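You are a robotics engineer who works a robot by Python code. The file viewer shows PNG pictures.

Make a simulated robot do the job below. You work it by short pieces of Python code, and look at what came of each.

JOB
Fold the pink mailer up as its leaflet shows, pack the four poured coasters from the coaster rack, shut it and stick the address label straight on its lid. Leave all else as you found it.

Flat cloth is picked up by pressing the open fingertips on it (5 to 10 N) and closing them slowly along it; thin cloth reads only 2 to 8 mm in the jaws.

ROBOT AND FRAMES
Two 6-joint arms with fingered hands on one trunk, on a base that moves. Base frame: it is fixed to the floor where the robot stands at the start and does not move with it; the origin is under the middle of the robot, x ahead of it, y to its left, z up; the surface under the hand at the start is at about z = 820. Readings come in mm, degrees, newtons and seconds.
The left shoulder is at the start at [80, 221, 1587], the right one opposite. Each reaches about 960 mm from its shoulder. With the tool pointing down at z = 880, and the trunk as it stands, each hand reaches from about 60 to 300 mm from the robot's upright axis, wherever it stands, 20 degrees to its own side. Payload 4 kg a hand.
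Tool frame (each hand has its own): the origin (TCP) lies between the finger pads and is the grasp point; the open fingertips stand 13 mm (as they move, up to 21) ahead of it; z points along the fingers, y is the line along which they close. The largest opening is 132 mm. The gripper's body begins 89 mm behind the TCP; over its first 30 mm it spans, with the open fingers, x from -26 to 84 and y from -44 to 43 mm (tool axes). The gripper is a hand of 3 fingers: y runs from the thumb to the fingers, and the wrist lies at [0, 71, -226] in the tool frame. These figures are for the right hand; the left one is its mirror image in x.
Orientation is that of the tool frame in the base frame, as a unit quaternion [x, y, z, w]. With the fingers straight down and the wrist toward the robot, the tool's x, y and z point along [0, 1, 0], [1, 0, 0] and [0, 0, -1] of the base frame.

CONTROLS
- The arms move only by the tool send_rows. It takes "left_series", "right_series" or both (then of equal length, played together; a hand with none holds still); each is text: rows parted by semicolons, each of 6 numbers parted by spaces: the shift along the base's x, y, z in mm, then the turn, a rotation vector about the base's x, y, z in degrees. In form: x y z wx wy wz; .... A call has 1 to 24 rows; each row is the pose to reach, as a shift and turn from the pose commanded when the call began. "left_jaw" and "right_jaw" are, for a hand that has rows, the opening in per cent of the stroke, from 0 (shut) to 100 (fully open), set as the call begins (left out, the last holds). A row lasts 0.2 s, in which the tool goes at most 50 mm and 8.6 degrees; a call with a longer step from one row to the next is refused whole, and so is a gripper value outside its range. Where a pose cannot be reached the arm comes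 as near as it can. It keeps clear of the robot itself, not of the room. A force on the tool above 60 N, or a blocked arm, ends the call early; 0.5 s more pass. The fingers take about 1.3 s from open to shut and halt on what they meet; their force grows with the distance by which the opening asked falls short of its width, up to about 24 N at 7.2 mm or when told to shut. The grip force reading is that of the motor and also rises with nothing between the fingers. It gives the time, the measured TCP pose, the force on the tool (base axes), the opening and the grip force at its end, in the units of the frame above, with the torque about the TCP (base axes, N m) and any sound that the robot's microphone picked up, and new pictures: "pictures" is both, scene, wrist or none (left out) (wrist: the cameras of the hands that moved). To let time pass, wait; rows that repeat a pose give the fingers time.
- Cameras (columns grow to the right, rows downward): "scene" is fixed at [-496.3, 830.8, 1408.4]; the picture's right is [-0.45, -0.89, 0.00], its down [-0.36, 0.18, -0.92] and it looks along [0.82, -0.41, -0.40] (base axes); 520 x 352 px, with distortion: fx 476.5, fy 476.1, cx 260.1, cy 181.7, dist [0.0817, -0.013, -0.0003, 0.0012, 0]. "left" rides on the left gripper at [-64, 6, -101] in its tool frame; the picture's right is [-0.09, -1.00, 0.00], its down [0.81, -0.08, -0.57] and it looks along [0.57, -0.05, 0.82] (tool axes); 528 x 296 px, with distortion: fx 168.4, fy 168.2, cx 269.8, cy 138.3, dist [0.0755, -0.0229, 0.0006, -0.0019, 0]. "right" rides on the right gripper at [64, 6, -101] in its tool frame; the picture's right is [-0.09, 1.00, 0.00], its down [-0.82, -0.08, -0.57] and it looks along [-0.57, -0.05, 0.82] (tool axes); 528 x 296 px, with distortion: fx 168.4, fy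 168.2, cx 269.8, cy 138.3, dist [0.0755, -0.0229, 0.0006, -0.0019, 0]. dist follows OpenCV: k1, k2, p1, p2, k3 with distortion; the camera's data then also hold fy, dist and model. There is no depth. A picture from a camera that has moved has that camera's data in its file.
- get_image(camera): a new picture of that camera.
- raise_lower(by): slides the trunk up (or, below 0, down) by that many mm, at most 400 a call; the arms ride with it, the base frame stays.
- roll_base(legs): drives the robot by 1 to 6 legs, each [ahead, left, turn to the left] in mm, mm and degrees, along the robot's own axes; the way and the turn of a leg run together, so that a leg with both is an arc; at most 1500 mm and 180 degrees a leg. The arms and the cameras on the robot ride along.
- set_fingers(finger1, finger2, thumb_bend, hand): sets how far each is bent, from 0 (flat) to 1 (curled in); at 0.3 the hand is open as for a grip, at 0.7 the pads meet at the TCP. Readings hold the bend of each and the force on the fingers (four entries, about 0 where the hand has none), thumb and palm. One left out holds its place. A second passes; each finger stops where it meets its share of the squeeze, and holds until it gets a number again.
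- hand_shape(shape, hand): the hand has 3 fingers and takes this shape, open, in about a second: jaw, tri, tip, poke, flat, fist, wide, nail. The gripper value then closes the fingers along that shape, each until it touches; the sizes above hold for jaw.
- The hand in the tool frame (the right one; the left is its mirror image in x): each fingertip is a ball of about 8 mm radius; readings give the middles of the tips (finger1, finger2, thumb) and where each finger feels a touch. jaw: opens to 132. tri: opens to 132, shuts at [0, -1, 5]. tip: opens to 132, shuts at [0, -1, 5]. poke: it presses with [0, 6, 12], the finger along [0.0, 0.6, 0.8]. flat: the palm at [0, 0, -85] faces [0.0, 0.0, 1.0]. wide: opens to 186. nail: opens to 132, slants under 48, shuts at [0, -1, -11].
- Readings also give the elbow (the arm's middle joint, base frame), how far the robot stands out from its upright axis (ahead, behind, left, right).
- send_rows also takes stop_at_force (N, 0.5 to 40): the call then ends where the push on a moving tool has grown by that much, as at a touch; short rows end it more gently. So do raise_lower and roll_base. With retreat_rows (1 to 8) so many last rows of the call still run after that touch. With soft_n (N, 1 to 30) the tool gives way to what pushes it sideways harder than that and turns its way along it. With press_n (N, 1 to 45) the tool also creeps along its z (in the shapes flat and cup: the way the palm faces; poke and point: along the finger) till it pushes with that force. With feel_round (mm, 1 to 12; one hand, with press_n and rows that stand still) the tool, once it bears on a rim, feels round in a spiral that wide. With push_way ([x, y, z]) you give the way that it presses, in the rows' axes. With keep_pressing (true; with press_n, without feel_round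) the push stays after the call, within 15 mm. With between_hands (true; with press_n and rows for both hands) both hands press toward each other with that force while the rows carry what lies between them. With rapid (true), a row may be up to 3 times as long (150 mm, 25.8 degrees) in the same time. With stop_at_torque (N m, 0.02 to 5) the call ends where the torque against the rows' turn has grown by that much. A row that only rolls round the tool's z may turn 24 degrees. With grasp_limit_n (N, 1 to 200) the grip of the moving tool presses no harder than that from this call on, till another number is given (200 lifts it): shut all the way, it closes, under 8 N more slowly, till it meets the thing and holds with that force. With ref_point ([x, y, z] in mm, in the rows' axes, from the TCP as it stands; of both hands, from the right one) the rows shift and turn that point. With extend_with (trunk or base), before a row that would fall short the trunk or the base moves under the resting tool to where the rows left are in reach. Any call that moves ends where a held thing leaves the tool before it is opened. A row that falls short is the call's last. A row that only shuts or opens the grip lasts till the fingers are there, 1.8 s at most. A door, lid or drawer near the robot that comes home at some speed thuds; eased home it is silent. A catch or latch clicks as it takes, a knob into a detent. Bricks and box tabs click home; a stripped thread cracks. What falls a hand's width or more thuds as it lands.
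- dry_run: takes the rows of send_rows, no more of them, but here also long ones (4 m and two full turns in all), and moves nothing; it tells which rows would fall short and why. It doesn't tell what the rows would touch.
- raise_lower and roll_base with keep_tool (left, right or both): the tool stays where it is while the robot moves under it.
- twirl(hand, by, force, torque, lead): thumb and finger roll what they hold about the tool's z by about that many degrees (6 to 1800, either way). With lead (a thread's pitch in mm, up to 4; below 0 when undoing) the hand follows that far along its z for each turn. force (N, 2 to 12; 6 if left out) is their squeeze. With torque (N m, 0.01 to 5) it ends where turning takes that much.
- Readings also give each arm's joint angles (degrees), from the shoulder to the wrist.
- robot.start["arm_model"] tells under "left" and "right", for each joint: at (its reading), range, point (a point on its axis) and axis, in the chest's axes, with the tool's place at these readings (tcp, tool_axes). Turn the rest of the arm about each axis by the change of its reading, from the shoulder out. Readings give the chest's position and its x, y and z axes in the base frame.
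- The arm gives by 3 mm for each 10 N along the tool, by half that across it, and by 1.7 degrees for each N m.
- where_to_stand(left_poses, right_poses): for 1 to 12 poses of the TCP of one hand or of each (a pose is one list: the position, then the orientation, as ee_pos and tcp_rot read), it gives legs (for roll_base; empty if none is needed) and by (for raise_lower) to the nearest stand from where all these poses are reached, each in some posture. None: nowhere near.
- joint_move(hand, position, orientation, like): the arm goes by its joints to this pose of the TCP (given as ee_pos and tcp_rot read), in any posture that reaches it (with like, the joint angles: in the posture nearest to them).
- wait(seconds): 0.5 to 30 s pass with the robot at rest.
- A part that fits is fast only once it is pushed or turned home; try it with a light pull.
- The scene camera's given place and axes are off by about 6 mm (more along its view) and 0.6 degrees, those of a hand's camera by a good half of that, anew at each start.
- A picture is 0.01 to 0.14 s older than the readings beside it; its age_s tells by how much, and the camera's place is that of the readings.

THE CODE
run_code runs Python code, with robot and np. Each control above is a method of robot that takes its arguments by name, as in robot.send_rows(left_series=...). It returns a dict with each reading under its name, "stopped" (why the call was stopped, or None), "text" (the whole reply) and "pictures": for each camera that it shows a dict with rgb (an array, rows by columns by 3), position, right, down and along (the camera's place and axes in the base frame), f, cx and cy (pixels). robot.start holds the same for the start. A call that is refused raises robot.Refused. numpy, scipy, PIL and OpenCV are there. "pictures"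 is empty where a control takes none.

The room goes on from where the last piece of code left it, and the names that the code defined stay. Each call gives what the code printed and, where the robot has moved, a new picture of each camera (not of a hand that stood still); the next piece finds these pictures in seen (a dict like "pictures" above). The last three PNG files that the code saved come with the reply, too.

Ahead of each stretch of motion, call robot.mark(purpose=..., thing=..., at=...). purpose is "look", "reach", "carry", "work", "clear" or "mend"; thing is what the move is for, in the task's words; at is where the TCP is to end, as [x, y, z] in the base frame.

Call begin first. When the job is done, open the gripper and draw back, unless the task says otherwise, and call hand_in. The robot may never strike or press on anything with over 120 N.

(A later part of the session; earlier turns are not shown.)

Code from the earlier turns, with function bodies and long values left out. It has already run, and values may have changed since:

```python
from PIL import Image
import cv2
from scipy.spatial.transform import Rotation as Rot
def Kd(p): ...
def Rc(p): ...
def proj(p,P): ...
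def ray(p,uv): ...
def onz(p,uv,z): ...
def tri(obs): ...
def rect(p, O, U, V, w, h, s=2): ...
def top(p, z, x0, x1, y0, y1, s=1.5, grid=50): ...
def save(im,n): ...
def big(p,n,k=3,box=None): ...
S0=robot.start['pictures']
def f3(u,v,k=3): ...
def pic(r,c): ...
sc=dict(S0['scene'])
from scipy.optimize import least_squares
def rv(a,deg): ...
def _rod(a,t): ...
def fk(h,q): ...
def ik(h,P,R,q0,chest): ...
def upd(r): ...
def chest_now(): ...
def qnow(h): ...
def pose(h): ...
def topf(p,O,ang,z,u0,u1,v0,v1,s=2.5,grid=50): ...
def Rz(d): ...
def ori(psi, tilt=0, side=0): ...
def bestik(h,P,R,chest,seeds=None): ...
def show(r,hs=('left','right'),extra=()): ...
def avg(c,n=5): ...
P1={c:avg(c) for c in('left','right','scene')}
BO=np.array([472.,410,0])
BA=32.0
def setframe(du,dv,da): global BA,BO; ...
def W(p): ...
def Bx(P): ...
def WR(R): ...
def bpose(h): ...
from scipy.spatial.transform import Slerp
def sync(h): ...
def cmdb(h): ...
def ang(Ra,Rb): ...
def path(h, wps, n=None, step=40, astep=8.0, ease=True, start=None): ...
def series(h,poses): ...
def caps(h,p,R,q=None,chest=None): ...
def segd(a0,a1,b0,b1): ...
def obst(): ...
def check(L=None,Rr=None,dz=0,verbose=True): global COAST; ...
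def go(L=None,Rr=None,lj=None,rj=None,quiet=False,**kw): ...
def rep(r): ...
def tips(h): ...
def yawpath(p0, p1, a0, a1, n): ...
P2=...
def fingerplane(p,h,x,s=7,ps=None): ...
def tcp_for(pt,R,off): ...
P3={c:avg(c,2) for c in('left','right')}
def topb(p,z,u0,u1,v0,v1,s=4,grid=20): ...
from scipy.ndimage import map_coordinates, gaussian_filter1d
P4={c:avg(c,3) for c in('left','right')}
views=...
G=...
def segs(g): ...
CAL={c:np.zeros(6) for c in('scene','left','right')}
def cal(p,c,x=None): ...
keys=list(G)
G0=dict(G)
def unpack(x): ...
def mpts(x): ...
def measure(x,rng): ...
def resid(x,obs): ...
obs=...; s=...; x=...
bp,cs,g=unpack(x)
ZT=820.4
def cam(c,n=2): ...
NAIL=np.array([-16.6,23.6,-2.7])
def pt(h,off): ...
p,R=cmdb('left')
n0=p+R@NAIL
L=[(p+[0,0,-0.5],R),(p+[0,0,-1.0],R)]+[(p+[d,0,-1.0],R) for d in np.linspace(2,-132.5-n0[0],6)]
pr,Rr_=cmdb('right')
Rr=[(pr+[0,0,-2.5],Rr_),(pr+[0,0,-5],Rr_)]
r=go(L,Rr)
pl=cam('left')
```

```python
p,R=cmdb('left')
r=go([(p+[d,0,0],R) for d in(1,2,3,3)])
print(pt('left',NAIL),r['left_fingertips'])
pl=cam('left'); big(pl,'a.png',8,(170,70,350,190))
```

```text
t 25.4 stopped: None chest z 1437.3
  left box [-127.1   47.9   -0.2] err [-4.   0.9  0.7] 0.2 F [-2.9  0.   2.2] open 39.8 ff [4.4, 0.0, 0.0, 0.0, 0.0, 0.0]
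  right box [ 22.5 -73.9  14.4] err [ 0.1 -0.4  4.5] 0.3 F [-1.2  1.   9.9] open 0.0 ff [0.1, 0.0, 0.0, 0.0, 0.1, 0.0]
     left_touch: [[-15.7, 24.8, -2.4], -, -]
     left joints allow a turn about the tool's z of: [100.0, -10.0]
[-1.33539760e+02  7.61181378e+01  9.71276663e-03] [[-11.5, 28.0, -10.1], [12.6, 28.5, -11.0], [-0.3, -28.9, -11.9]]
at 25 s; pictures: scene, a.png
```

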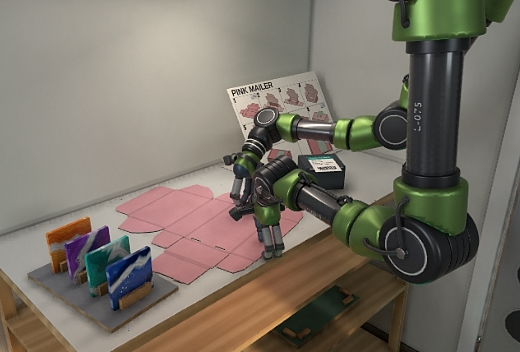

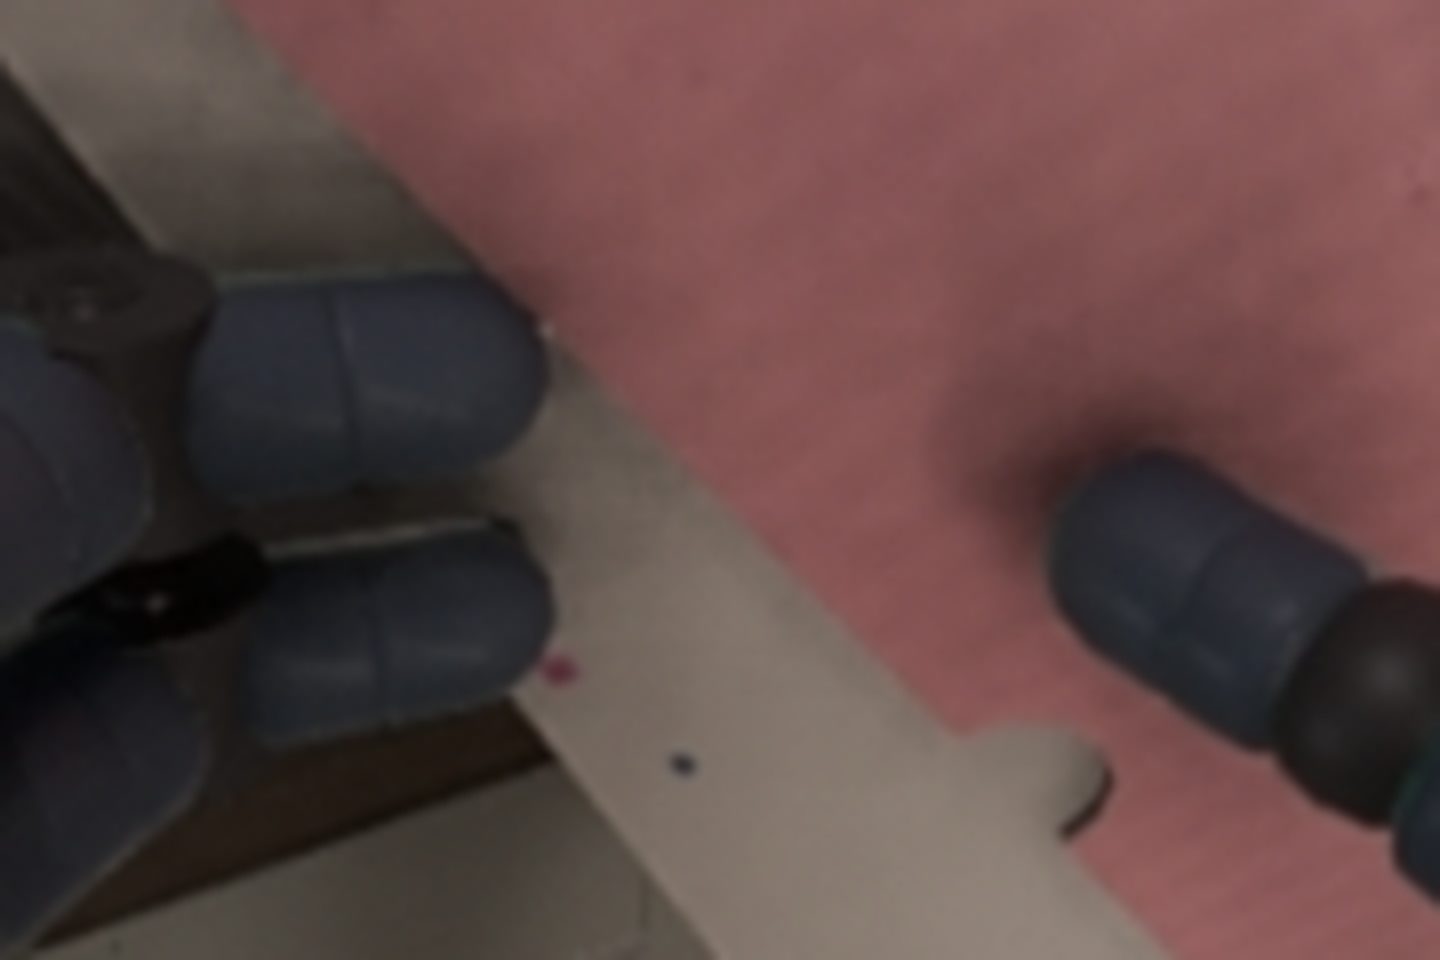

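```python
pc,RL=cmdb('left'); nc=pc+RL@NAIL; print(nc)
def arcF(th,r,v=None,hz=1.0): 
    t=np.radians(th); return np.array([-G['b']+1.5-r*np.cos(t),nc[1] if v is None else v,hz-1.2+r*np.sin(t)])
r0=-G['b']+1.5-nc[0]; print(r0)
r=go([(tcp_for(arcF(th,r0),RL,NAIL),RL) for th in(2,5,8,12)])
print(pt('left',NAIL),r['left_fingertips'])
pl=cam('left'); big(pl,'a.png',3); big(cam('scene'),'b.png',7,(140,180,330,300))
```

```text
[-129.5          75.22812469   -0.74681311]
64.36871232051894
t 27.2 stopped: None chest z 1437.5
  left box [-122.5   48.4   13.7] err [-0.8  1.5  0.7] 0.2 F [-0.1  0.1  0.3] open 39.8 ff [0.0, 0.0, 0.0, 0.1, 0.0, 0.0]
  right box [ 23.1 -73.9  14.4] err [ 0.7 -0.4  4.5] 0.2 F [-1.1  0.2  9. ] open 0.0 ff [0.0, 0.0, 0.0, 0.1, 0.0, 0.1]
     left joints allow a turn about the tool's z of: [100.0, -10.0]
[-128.95386539   76.69194318   13.78948953] [[-12.3, 28.0, -9.8], [12.6, 28.5, -11.0], [-0.3, -28.9, -11.9]]
at 27 s; pictures: scene, left, a.png, b.png
```

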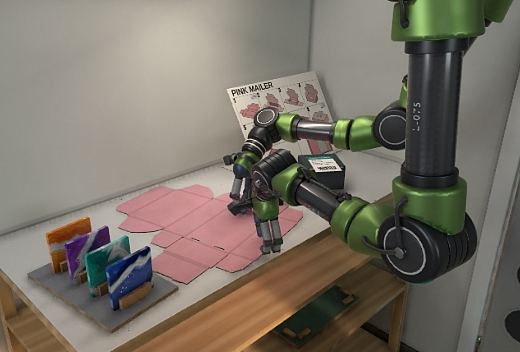

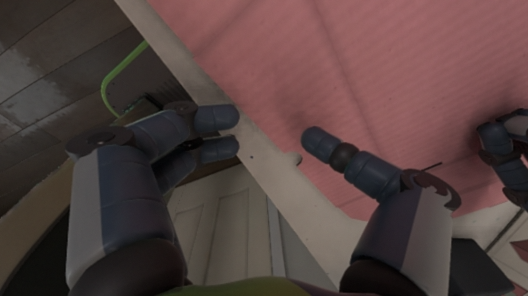

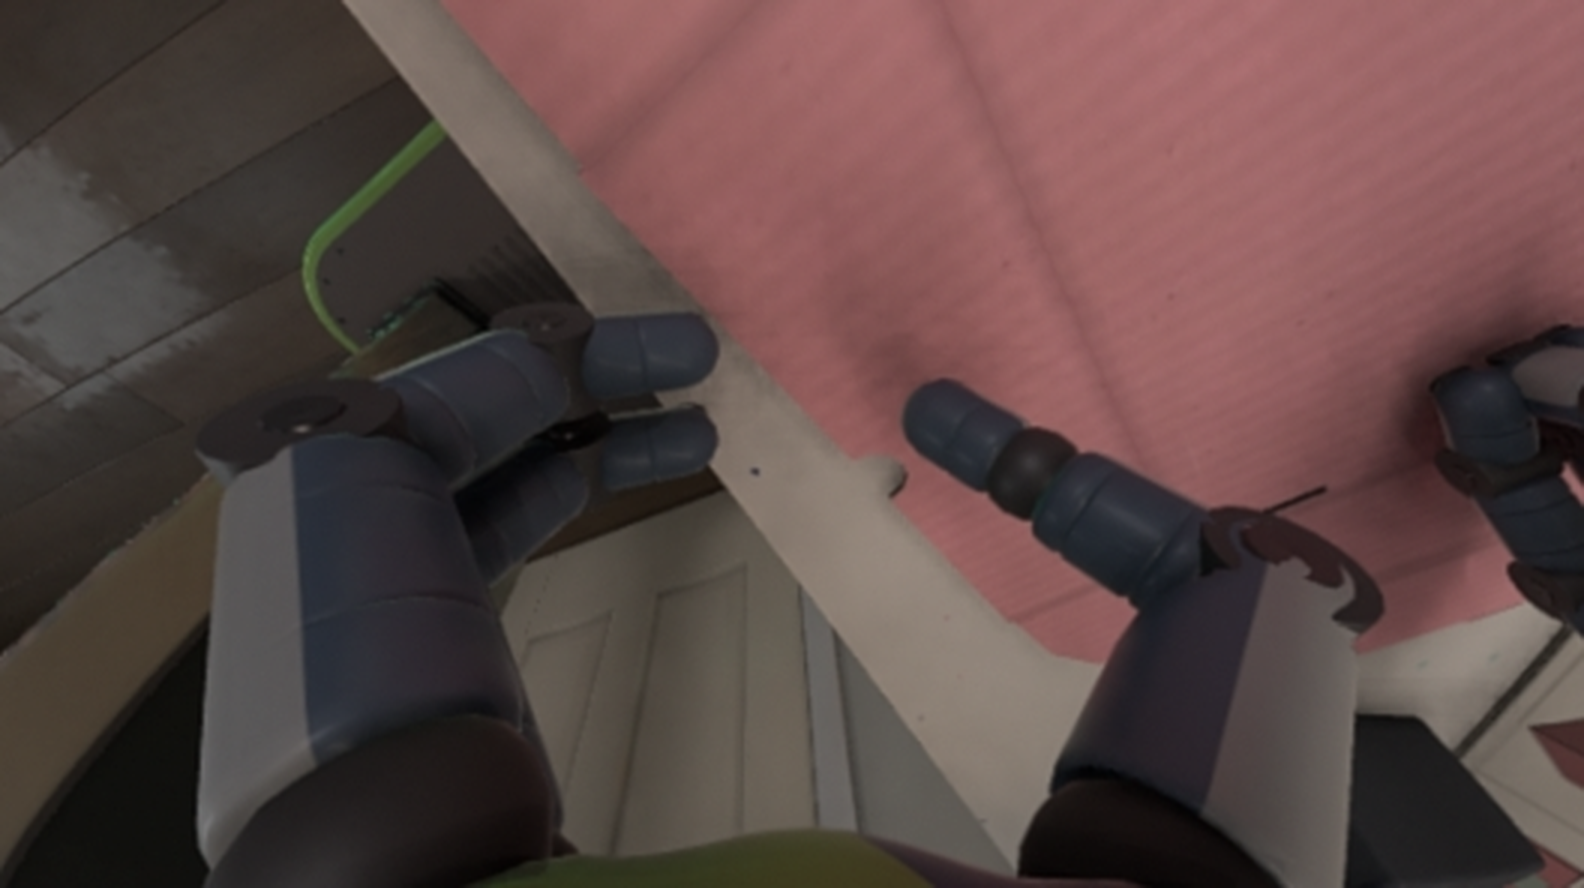

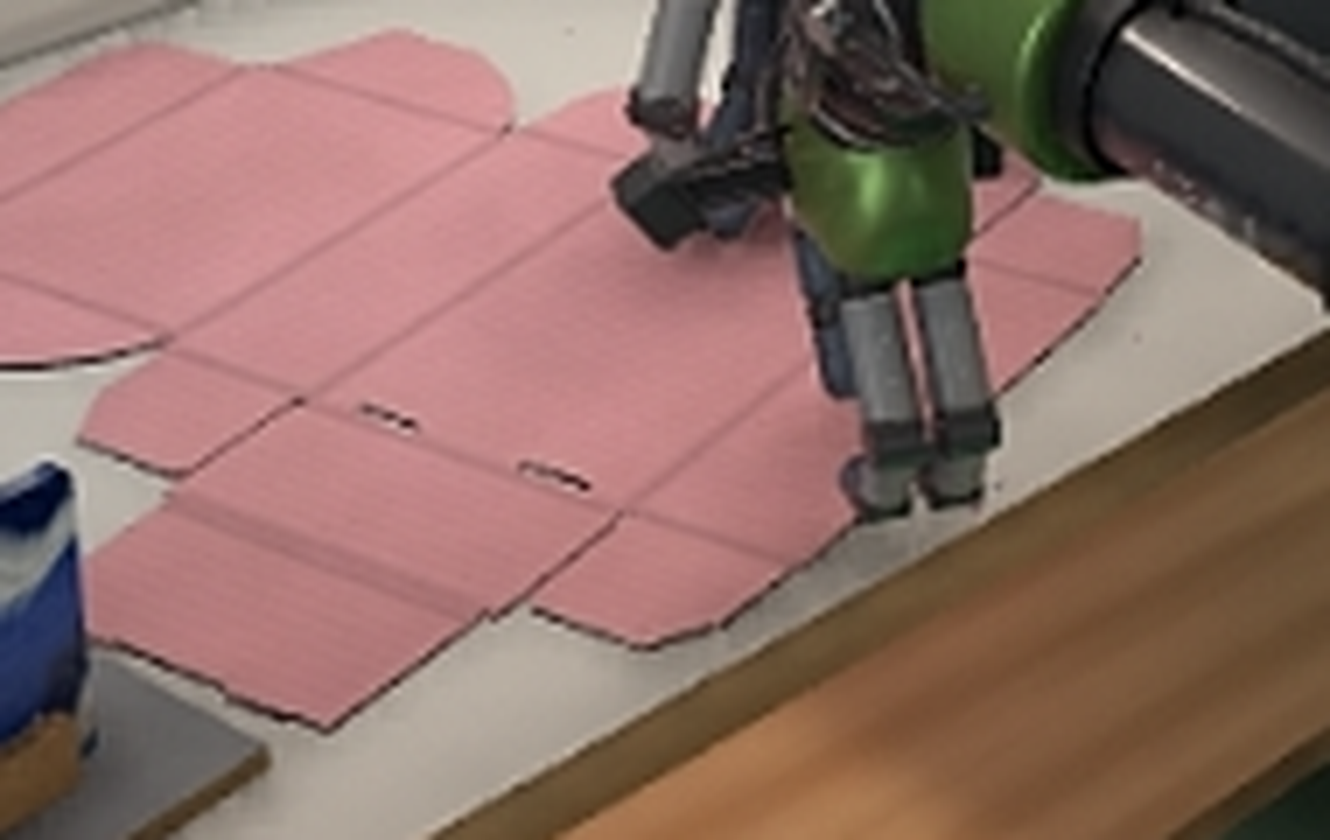

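```python
TH=2.0
def model(an={},bp=(0,0,0),hz=1.0):
    # returns dict name -> 3D polygon in box frame (mid plane of the board)
    g=G; a=lambda k: an.get(k,0.)
    def H(T,p,ax,deg):
        R=rv(ax,deg); M=np.eye(4); M[:3,:3]=R; p=np.array([p[0],p[1],hz]); M[:3,3]=p-R@p; return T@M
    T0=np.eye(4); T0[:3,:3]=Rz(bp[2])@(rv([1,0,0],bp[4])@rv([0,1,0],bp[5]) if len(bp)>3 else np.eye(3)); T0[:2,3]=bp[:2]
    if len(bp)>3: T0[2,3]=bp[3]
    out={}
    def add(n,T,poly): out[n]=np.c_[np.array(poly,float),np.full(len(poly),hz)]@T[:3,:3].T+T[:3,3]
    b,A_,e=g['b'],g['a'],g['e']; f=b+g['Hf']; k=b+g['Hb']
    add('base',T0,[(-b,-A_),(b,-A_),(b,A_),(-b,A_)])
    TF=H(T0,(-b,0),[0,1,0],a('F')); TB=H(T0,(b,0),[0,-1,0],a('B'))
    add('F',TF,[(-b,-e),(-f,-e),(-f,-11),(-f+8,-8),(-f+11,0),(-f+8,8),(-f,11),(-f,e),(-b,e)]); add('B',TB,[(b,-e),(k,-e),(k,e),(b,e)])
    TL=H(TB,(k,0),[0,-1,0],a('L')); add('L',TL,[(k,-g['w']),(g['lid'],-g['w']),(g['lid'],g['w']),(k,g['w'])])
    TT=H(TL,(g['lid'],0),[0,-1,0],a('T')); tv,tk=g['tv'],g['tk']
    add('T',TT,[(g['lid'],-tv),(tk-20,-tv),(tk-6,-tv+6),(tk,-tv+20),(tk,tv-20),(tk-6,tv-6),(tk-20,tv),(g['lid'],tv)])
    for s,n in((1,'l'),(-1,'r')):
        for t,T,m in((-1,TF,'F'),(1,TB,'B')):
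            add('E'+m+n,H(T,(0,s*e),[s,0,0],a('E'+m+n)),[(t*(b+3),s*e),(t*(b+3),s*g['eo']),(t*(b+49),s*g['eo']),(t*130.3,s*143),(t*132.5,s*e)])
        add('W'+n,H(TL,(0,s*g['w']),[s,0,0],a('W'+n)),[(k+2,s*g['w']),(146,s*120),(165,s*141),(190,s*g['wo']),(237,s*g['wo']),(260,s*g['w'])])
        TS=H(T0,(0,s*A_),[s,0,0],a('S'+n)); add('S'+n,TS,[(-67.5,s*A_),(-67.5,s*g['s1']),(67.5,s*g['s1']),(67.5,s*A_)])
        TP=H(TS,(0,s*g['s1']),[s,0,0],a('I'+n)/2); TI=H(TP,(0,s*g['s2']),[s,0,0],a('I'+n)/2)
        add('P'+n,TP,[(-63.7,s*g['s1']),(-63.7,s*g['s2']),(63.7,s*g['s2']),(63.7,s*g['s1'])])
        so=g['so']; add('I'+n,TI,[(-63.7,s*g['s2']),(-61,s*so),(-47,s*so),(-45,s*(so+3)),(-24,s*(so+3)),(-22,s*so),(22,s*so),(24,s*(so+3)),(45,s*(so+3)),(47,s*so),(61,s*so),(63.7,s*g['s2'])])
    return out
def overlay(p,an={},bp=(0,0,0),k=3,box=None,only=None,col=(0,255,255),im=None,extra=None):
    box=box or (0,0,p['rgb'].shape[1],p['rgb'].shape[0])
    if im is None: im=np.array(Image.fromarray(p['rgb']).crop(box).resize(((box[2]-box[0])*k,(box[3]-box[1])*k),Image.LANCZOS))
    M=model(an,bp) if extra is None else extra
    for n,poly in M.items():
        if only and n not in only: continue
        for a,b in zip(poly,np.roll(poly,-1,0)):
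            t=np.linspace(0,1,max(2,int(np.linalg.norm(b-a)/3)))[:,None]
            uv=proj(p,BO+(a+(b-a)*t)@Rz(BA).T+[0,0,ZT]); uv=uv[uv[:,0]>-5000]; uv=(uv-box[:2]+0.5)*k-0.5
            for q in uv: cv2.circle(im,(int(round(q[0])),int(round(q[1]))),1,col,-1)
    return im
SB=(100,130,340,310)
save(overlay(pl),'a.png'); save(overlay(cam('scene'),k=6,box=SB),'b.png'); big(pl,'c.png',12,(450,95,528,190))
```

```text
at 27 s; pictures: a.png, b.png, c.png
```

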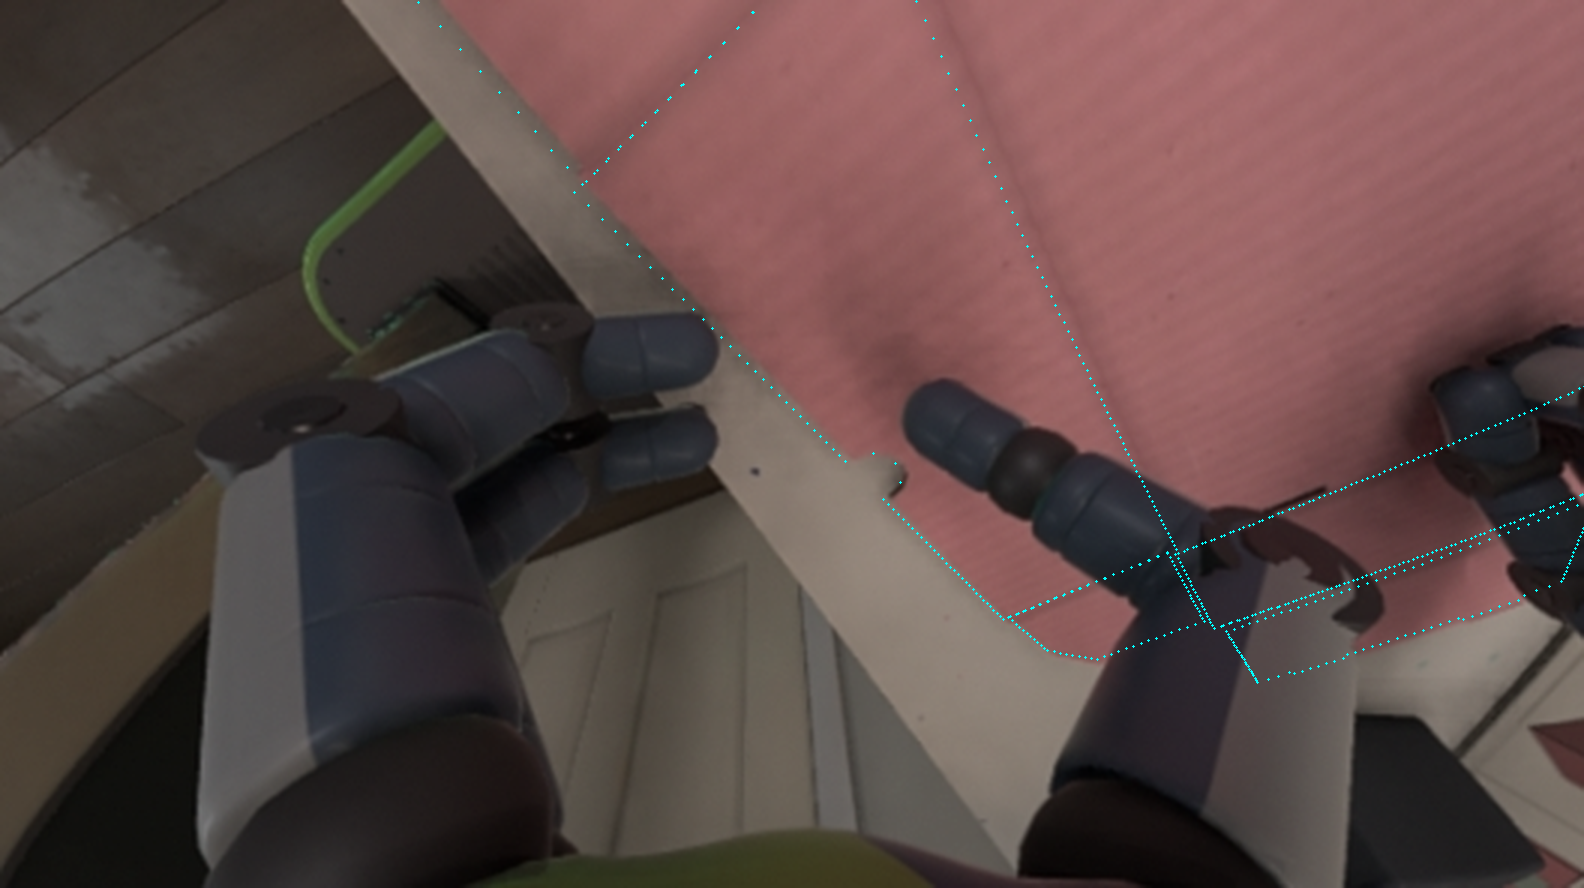

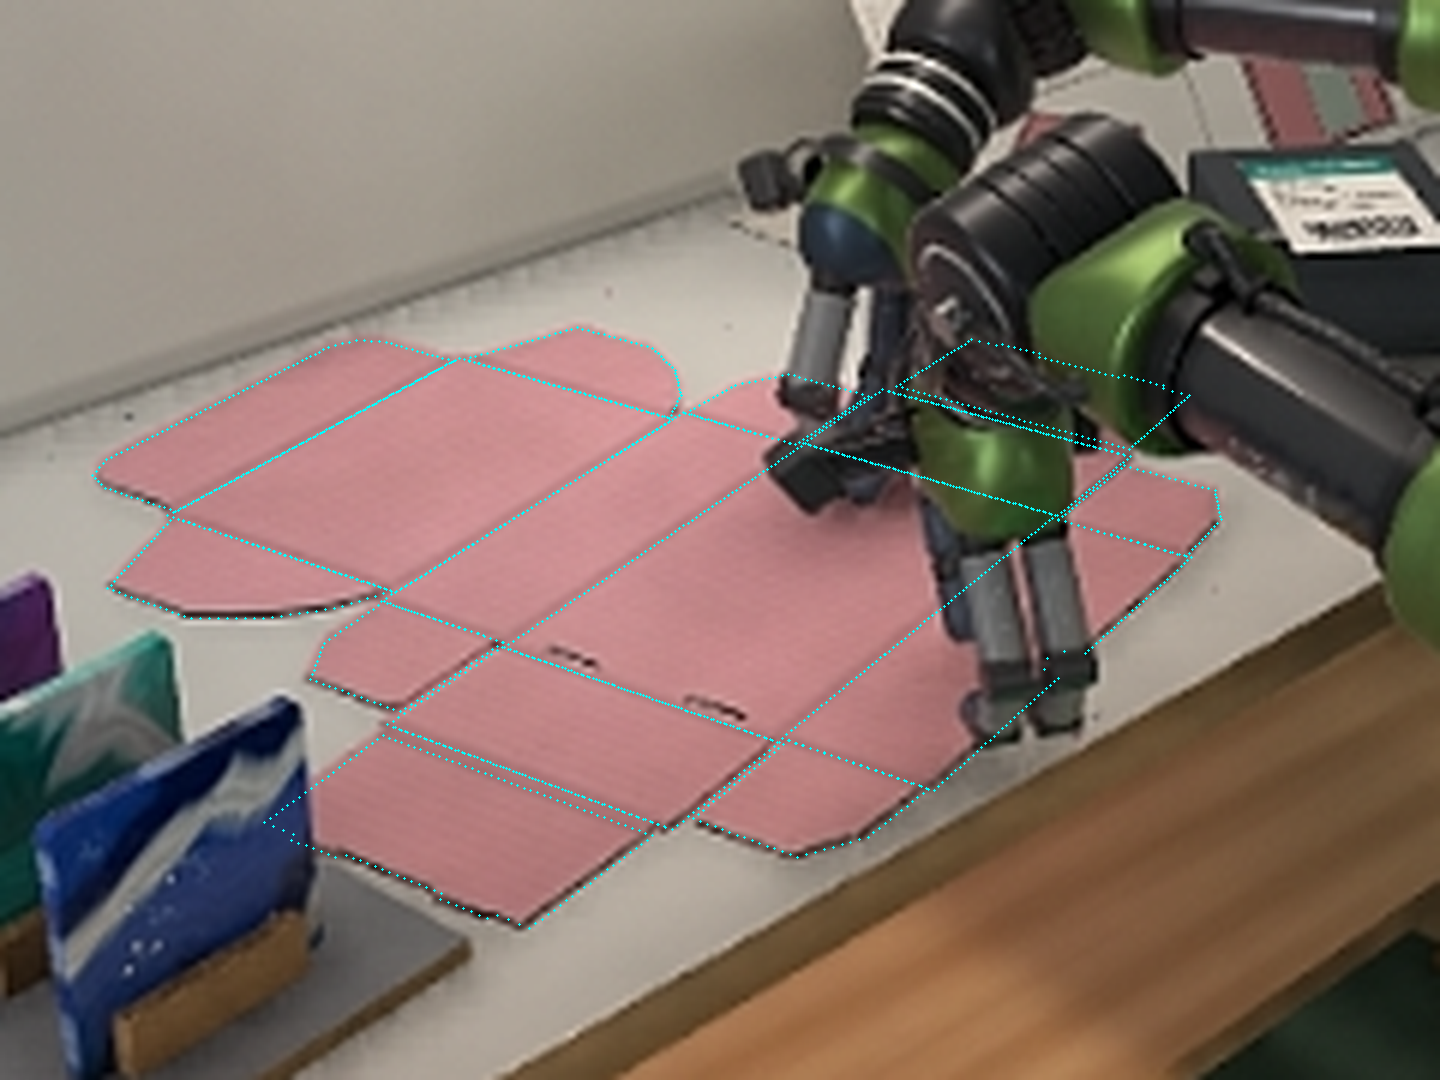

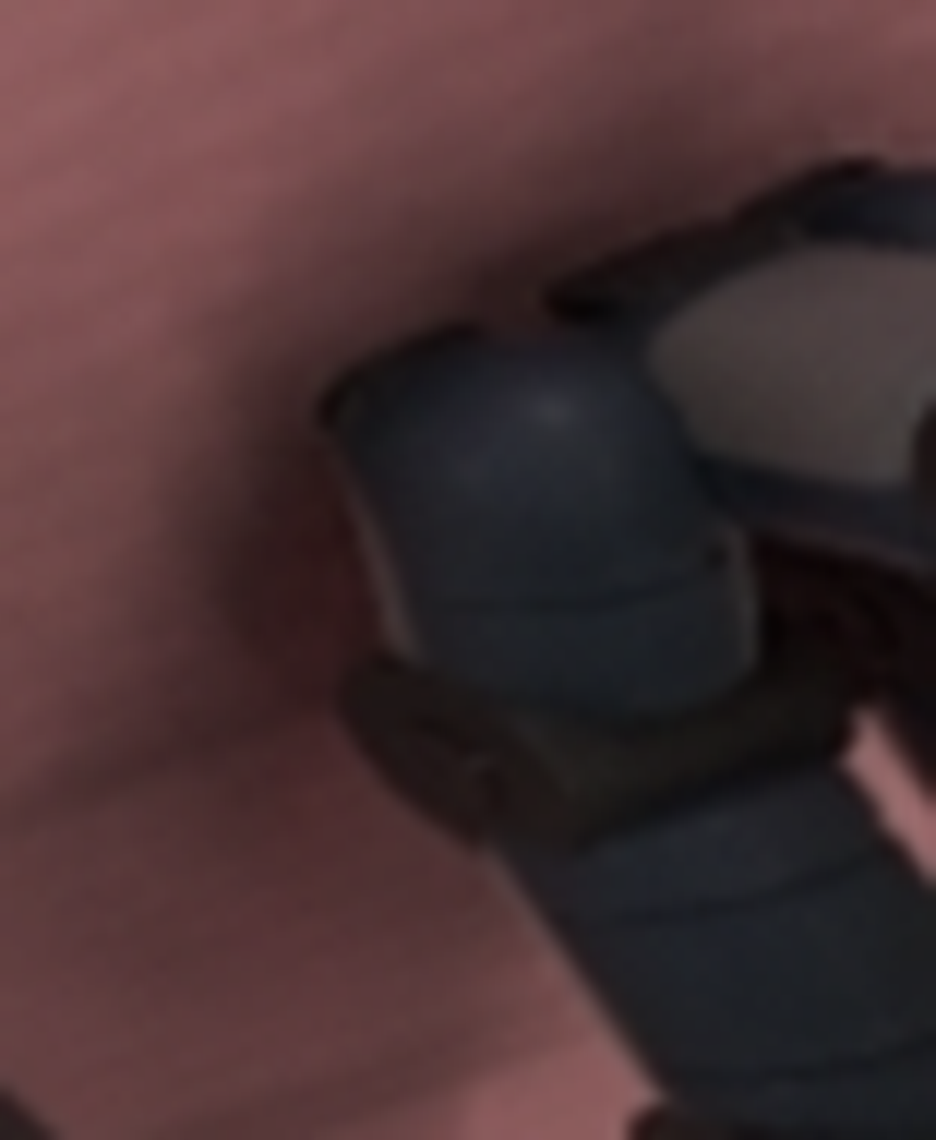

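```python
G0=dict(G); G0['s1'],G0['s2']=176.3,183.
def fitflat(vs,x0=(0,0,0)):
    global views
    views=vs
    xf=lambda b: np.r_[b,CAL['scene'],CAL['left'],CAL['right'],np.zeros(len(keys))]
    b=np.array(x0,float)
    for rng in(7,4,3):
        obs=measure(xf(b),rng)
        s=least_squares(lambda b: resid(xf(b),obs)[:len(obs)],b,loss='soft_l1',f_scale=0.7); b=s.x
    print('fit',np.round(b,2),len(obs),np.round(np.median(np.abs(s.fun)),2)); return b
raw={c:avg(c,2) for c in('scene','left','right')}
for c in raw: fitflat([(c,raw[c])])
b=fitflat(list(raw.items()))
```

```text
fit [ 1.18  0.28 -0.4 ] 233 0.15
fit [ 2.15 -0.07 -0.56] 58 0.36
fit [ 1.41 -3.82 -0.49] 102 0.22
fit [ 1.75 -0.71 -0.56] 403 0.29
at 27 s; pictures: none, as the robot has not moved
```

```python
setframe(1.6,0,-0.5)
robot.mark(purpose='mend',thing='front wall of the pink mailer',at=list(W([-126,0,0])))
RL=ori(132,-4,7)
for nm,o in[('f1 corner',NAIL),('ball',[-12,28.2,-11]),('f2',[8,23.6,-2.7]),('thumb nail',[-4.6,-25.5,-3]),('dip',[-22,50.7,-15.8])]: print(nm,np.round(RL@(np.array(o)-NAIL),1))
NP=[(-136,55,12),(-141,32,6),(-141,28,1),(-140,28,-1.5),(-137,28,-1.8),(-134,28,-1.8),(-131,28,-1.8),(-129,28,-1.8),(-129,28,-1.8)]
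R_=cmdb('left')[1]; mid=Slerp([0,1],Rot.from_matrix([R_,RL]))(0.5).as_matrix()
L=[(tcp_for(q,mid if i==0 else RL,NAIL),mid if i==0 else RL) for i,q in enumerate(NP)]
pr,Rr_=cmdb('right'); Rr=[(pr+[0,0,-2],Rr_),(pr+[0,0,-4],Rr_),(pr+[0,0,-5.5],Rr_)]
res=check(L,Rr)
r=go(L,Rr)
print(pt('left',NAIL),r['left_fingertips'])
pl=cam('left'); big(pl,'a.png',8,(170,70,350,190))
```

```text
f1 corner [0. 0. 0.]
ball [-6.1  1.5  8.5]
f2 [-18.3 -16.2   3. ]
thumb nail [ 23.9 -44.3   5.2]
dip [-13.5  25.4  10.4]
{'left margin': (18.3, (0, 7)), 'right margin': (33.8, (0, 6))}
  end q {'left': [-22.0, -9.0, 102.0, 26.0, -55.0, 152.0], 'right': [-6.0, 18.0, 67.0, 56.0, -81.0, 90.0]}
t 29.3 stopped: None chest z 1436.8
  left box [-129.2   -1.1   -0.6] err [-3.5 -0.3  0.2] 0.4 F [-6.1 -2.5  5.2] open 40.7 ff [9.3, 0.0, 0.0, 0.0, 0.0, 0.1]
  right box [ 21.4 -74.2  12.9] err [-0.1 -0.9  8.5] 0.5 F [ 1.1  1.4 21.2] open 0.0 ff [0.1, 0.0, 0.0, 0.0, 32.9, 0.0]
     left_touch: [[-15.8, 25.6, -3.2], -, -]
     right_touch: [-, -, [-1.3, 1.0, 5.9]]
     left joints allow a turn about the tool's z of: [100.0, -10.0]
     right joints allow a turn about the tool's z of: [70.0, -90.0]
[-132.71025528   27.63463112   -1.50873075] [[-11.7, 28.5, -10.7], [12.6, 28.5, -11.0], [-0.3, -28.9, -11.9]]
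at 29 s; pictures: scene, left, a.png
```

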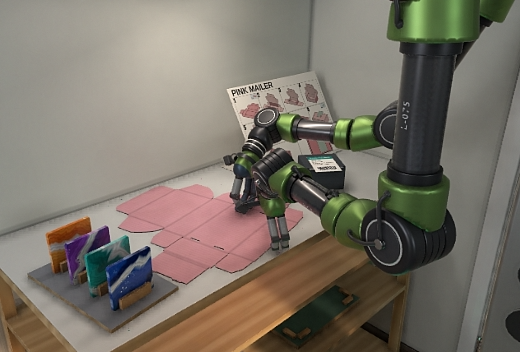

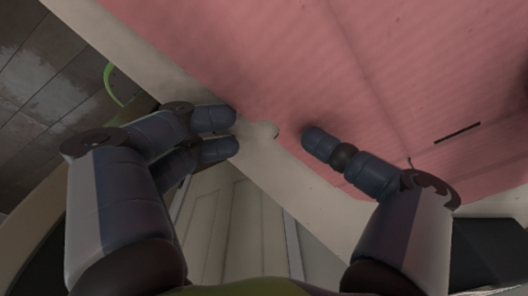

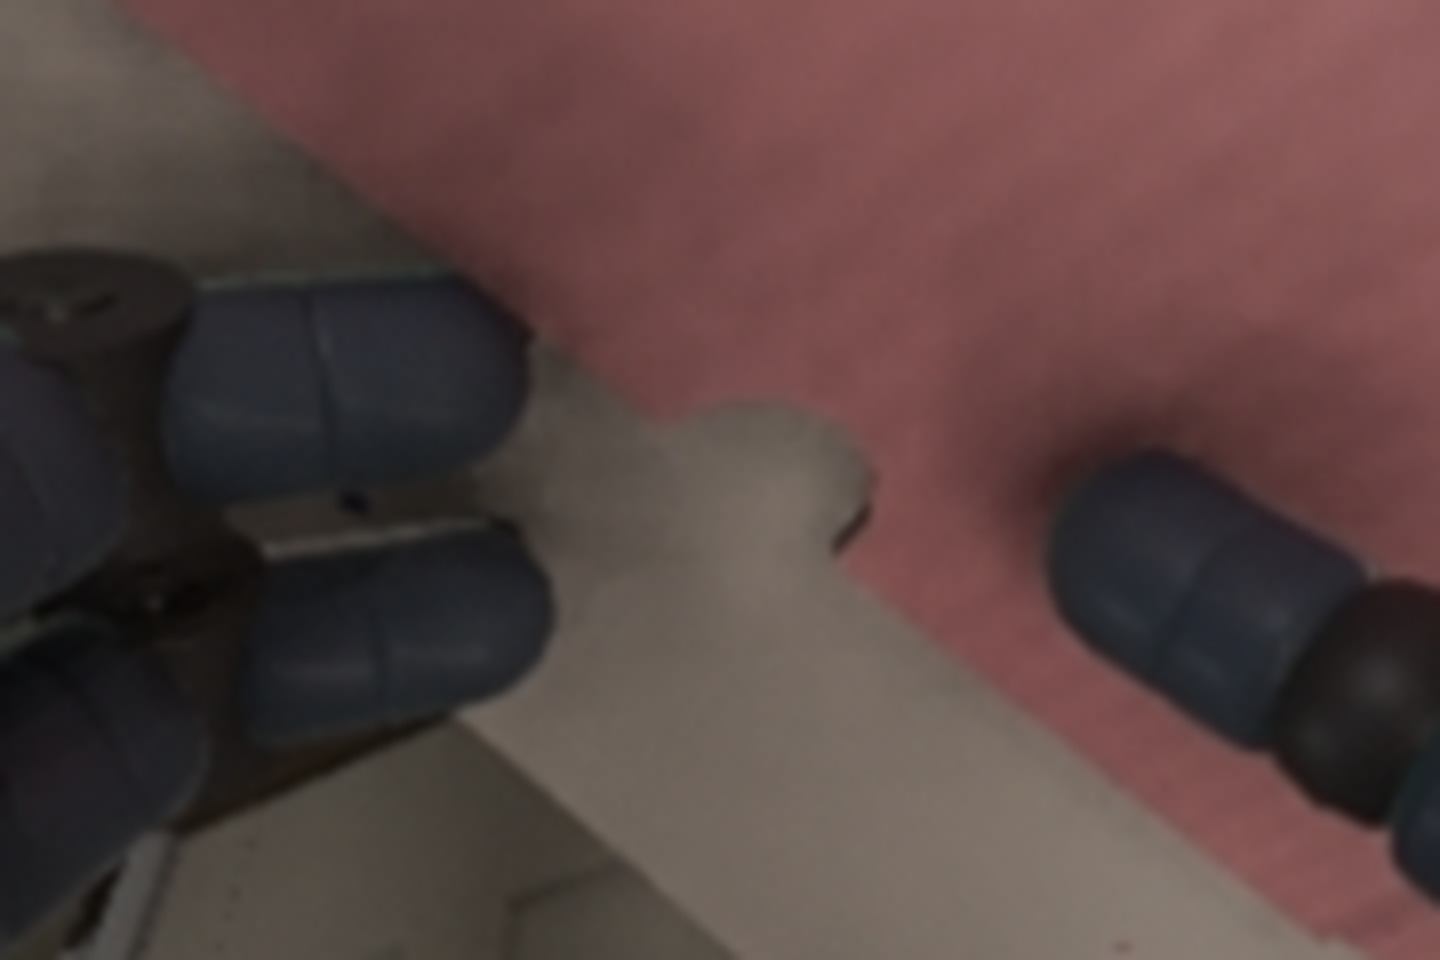

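```python
def arcF(th,r,v):
    t=np.radians(th); return np.array([-G['b']-r*np.cos(t),v,r*np.sin(t)])
robot.mark(purpose='work',thing='front wall of the pink mailer',at=list(W([-120,0,14])))
r=go([(tcp_for(arcF(th,rr,28),RL,NAIL),RL) for th,rr in[(-0.5,61.5),(1.5,61),(4,61),(7,61),(11,61)]])
print(pt('left',NAIL),r['left_fingertips'])
pl=cam('left'); save(overlay(pl,{'F':0},only=['F','base']),'a.png'); save(overlay(cam('scene'),k=6,box=SB),'b.png')
```

```text
t 30.9 stopped: None chest z 1437.3
  left box [-126.3   -0.5   10.9] err [-3.   0.3 -1.7] 0.2 F [-5.9  0.8 -1.8] open 40.3 ff [5.4, 0.0, 0.1, 0.0, 0.0, 0.1]
  right box [ 21.8 -74.   12.9] err [ 0.3 -0.7  8.5] 0.5 F [-0.2  0.6 21.3] open 0.0 ff [0.1, 0.0, 0.0, 0.1, 32.8, 0.0]
     left_touch: [[-16.2, 25.7, -3.1], -, -]
     right_touch: [-, -, [-1.2, 1.7, 6.1]]
     left joints allow a turn about the tool's z of: [100.0, -10.0]
[-129.65767747   28.29786428    9.93472015] [[-12.0, 29.8, -10.2], [12.6, 28.5, -11.0], [-0.3, -28.9, -11.9]]
at 31 s; pictures: scene, left, a.png, b.png
```

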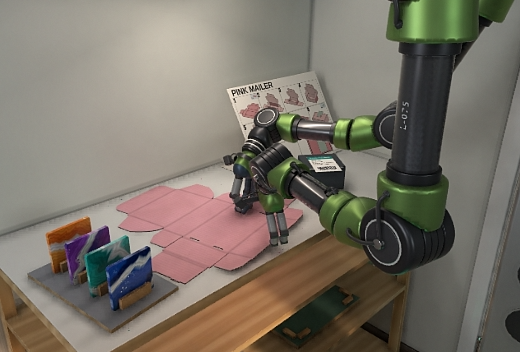

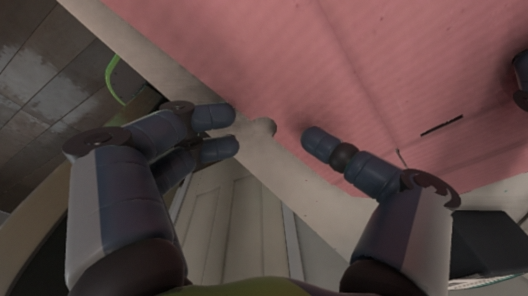

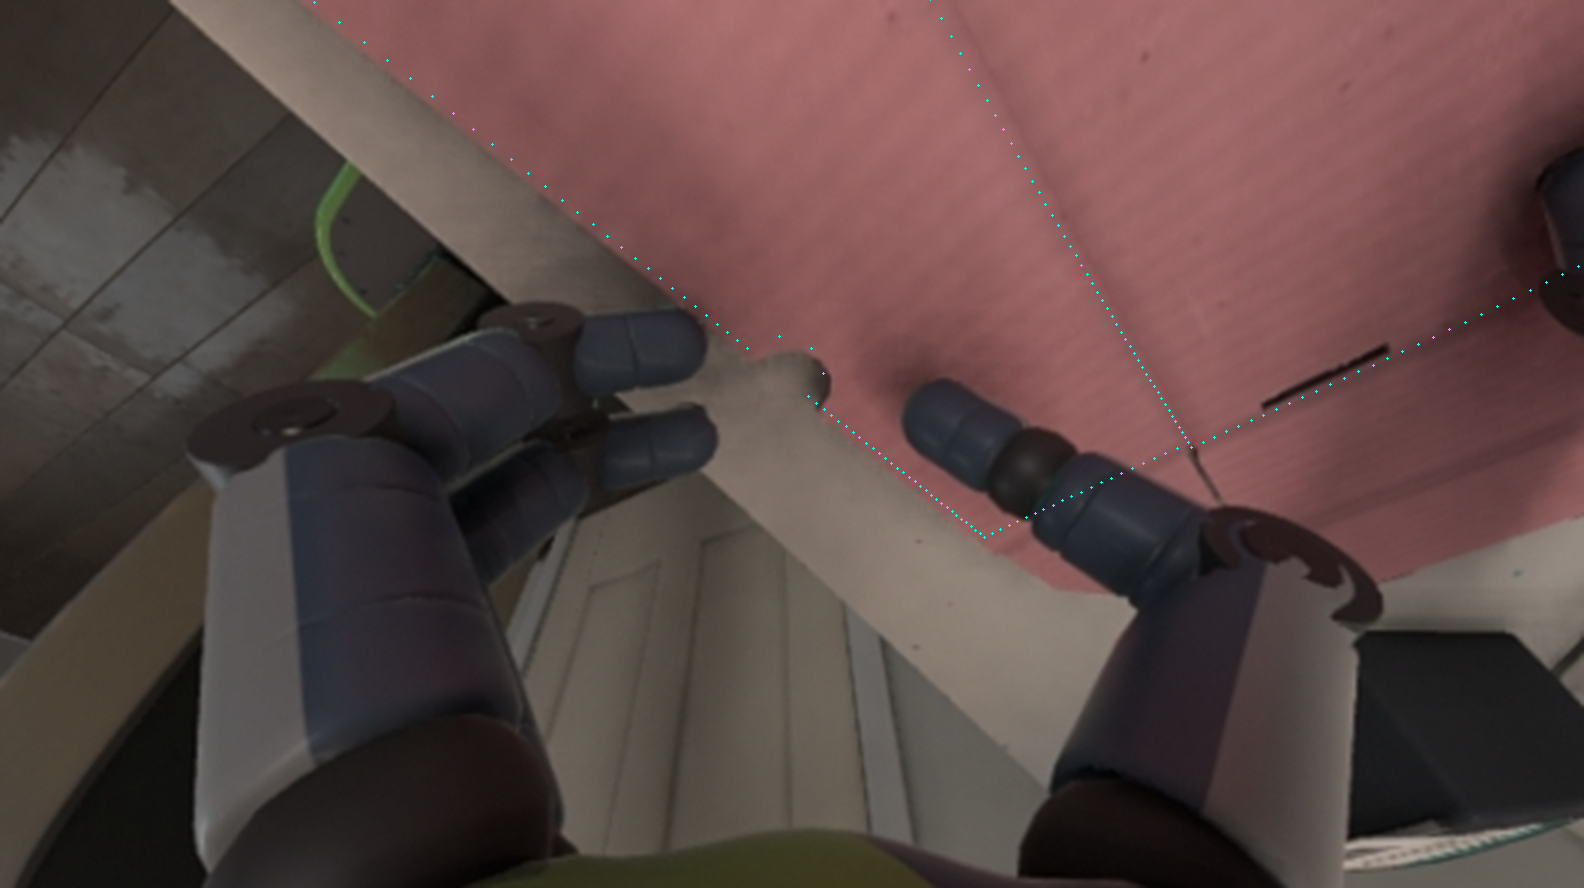

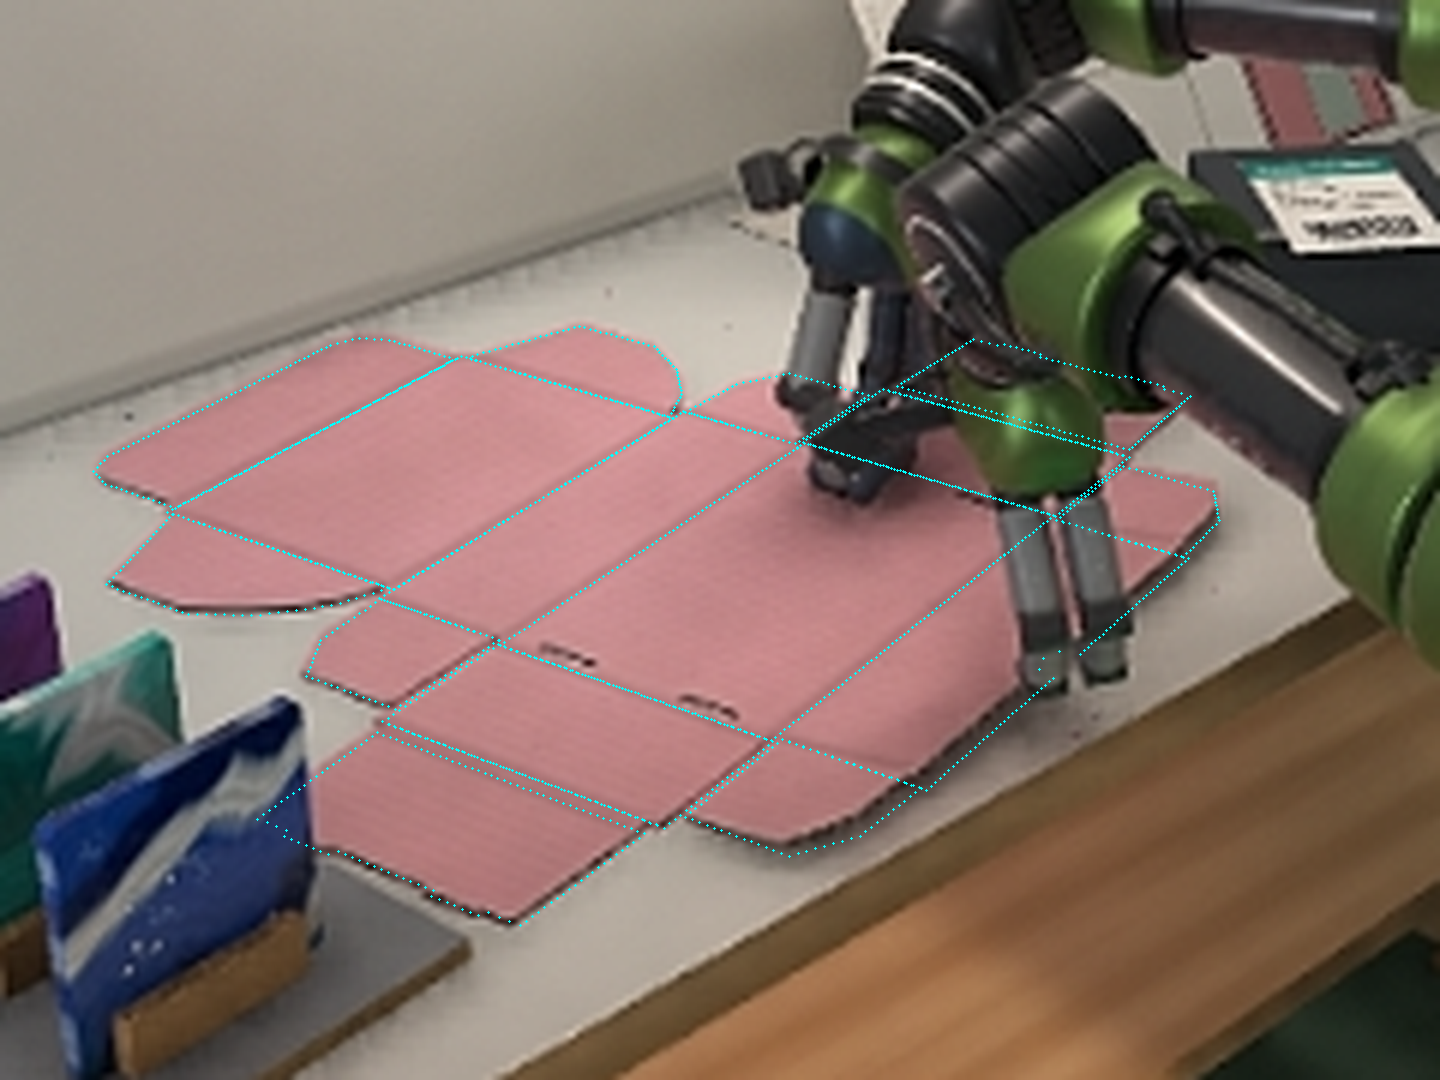

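```python
r=go([(tcp_for(arcF(th,rr,28),RL,NAIL),RL) for th,rr in[(16,60.7),(22,60.5),(28,60.5),(35,60.5),(42,61),(49,61.5),(55,62),(60,62.5)]])
print(pt('left',NAIL),r['left_fingertips'])
pl=cam('left'); save(overlay(pl,{'F':58},only=['F','base']),'a.png'); save(overlay(cam('scene'),{'F':58},k=6,box=SB),'b.png')
```

```text
t 33.0 stopped: None chest z 1437.2
  left box [-95.4  -0.8  55.7] err [-0.8 -0.1  0.6] 0.2 F [ 0.5  0.6 -0.7] open 39.6 ff [0.0, 0.1, 0.0, 0.0, 0.1, 0.0]
  right box [ 21.9 -73.9  12.8] err [ 0.4 -0.6  8.4] 0.5 F [-2.6  0.7 23.6] open 0.0 ff [0.1, 0.0, 0.0, 0.1, 33.8, 0.0]
     right_touch: [-, -, [-1.7, 1.1, 5.5]]
     left joints allow a turn about the tool's z of: [90.0, -10.0]
[-98.65035773  27.94452362  54.66910474] [[-12.3, 28.2, -10.6], [12.6, 28.5, -11.0], [-0.3, -28.9, -11.9]]
at 33 s; pictures: scene, left, a.png, b.png
```

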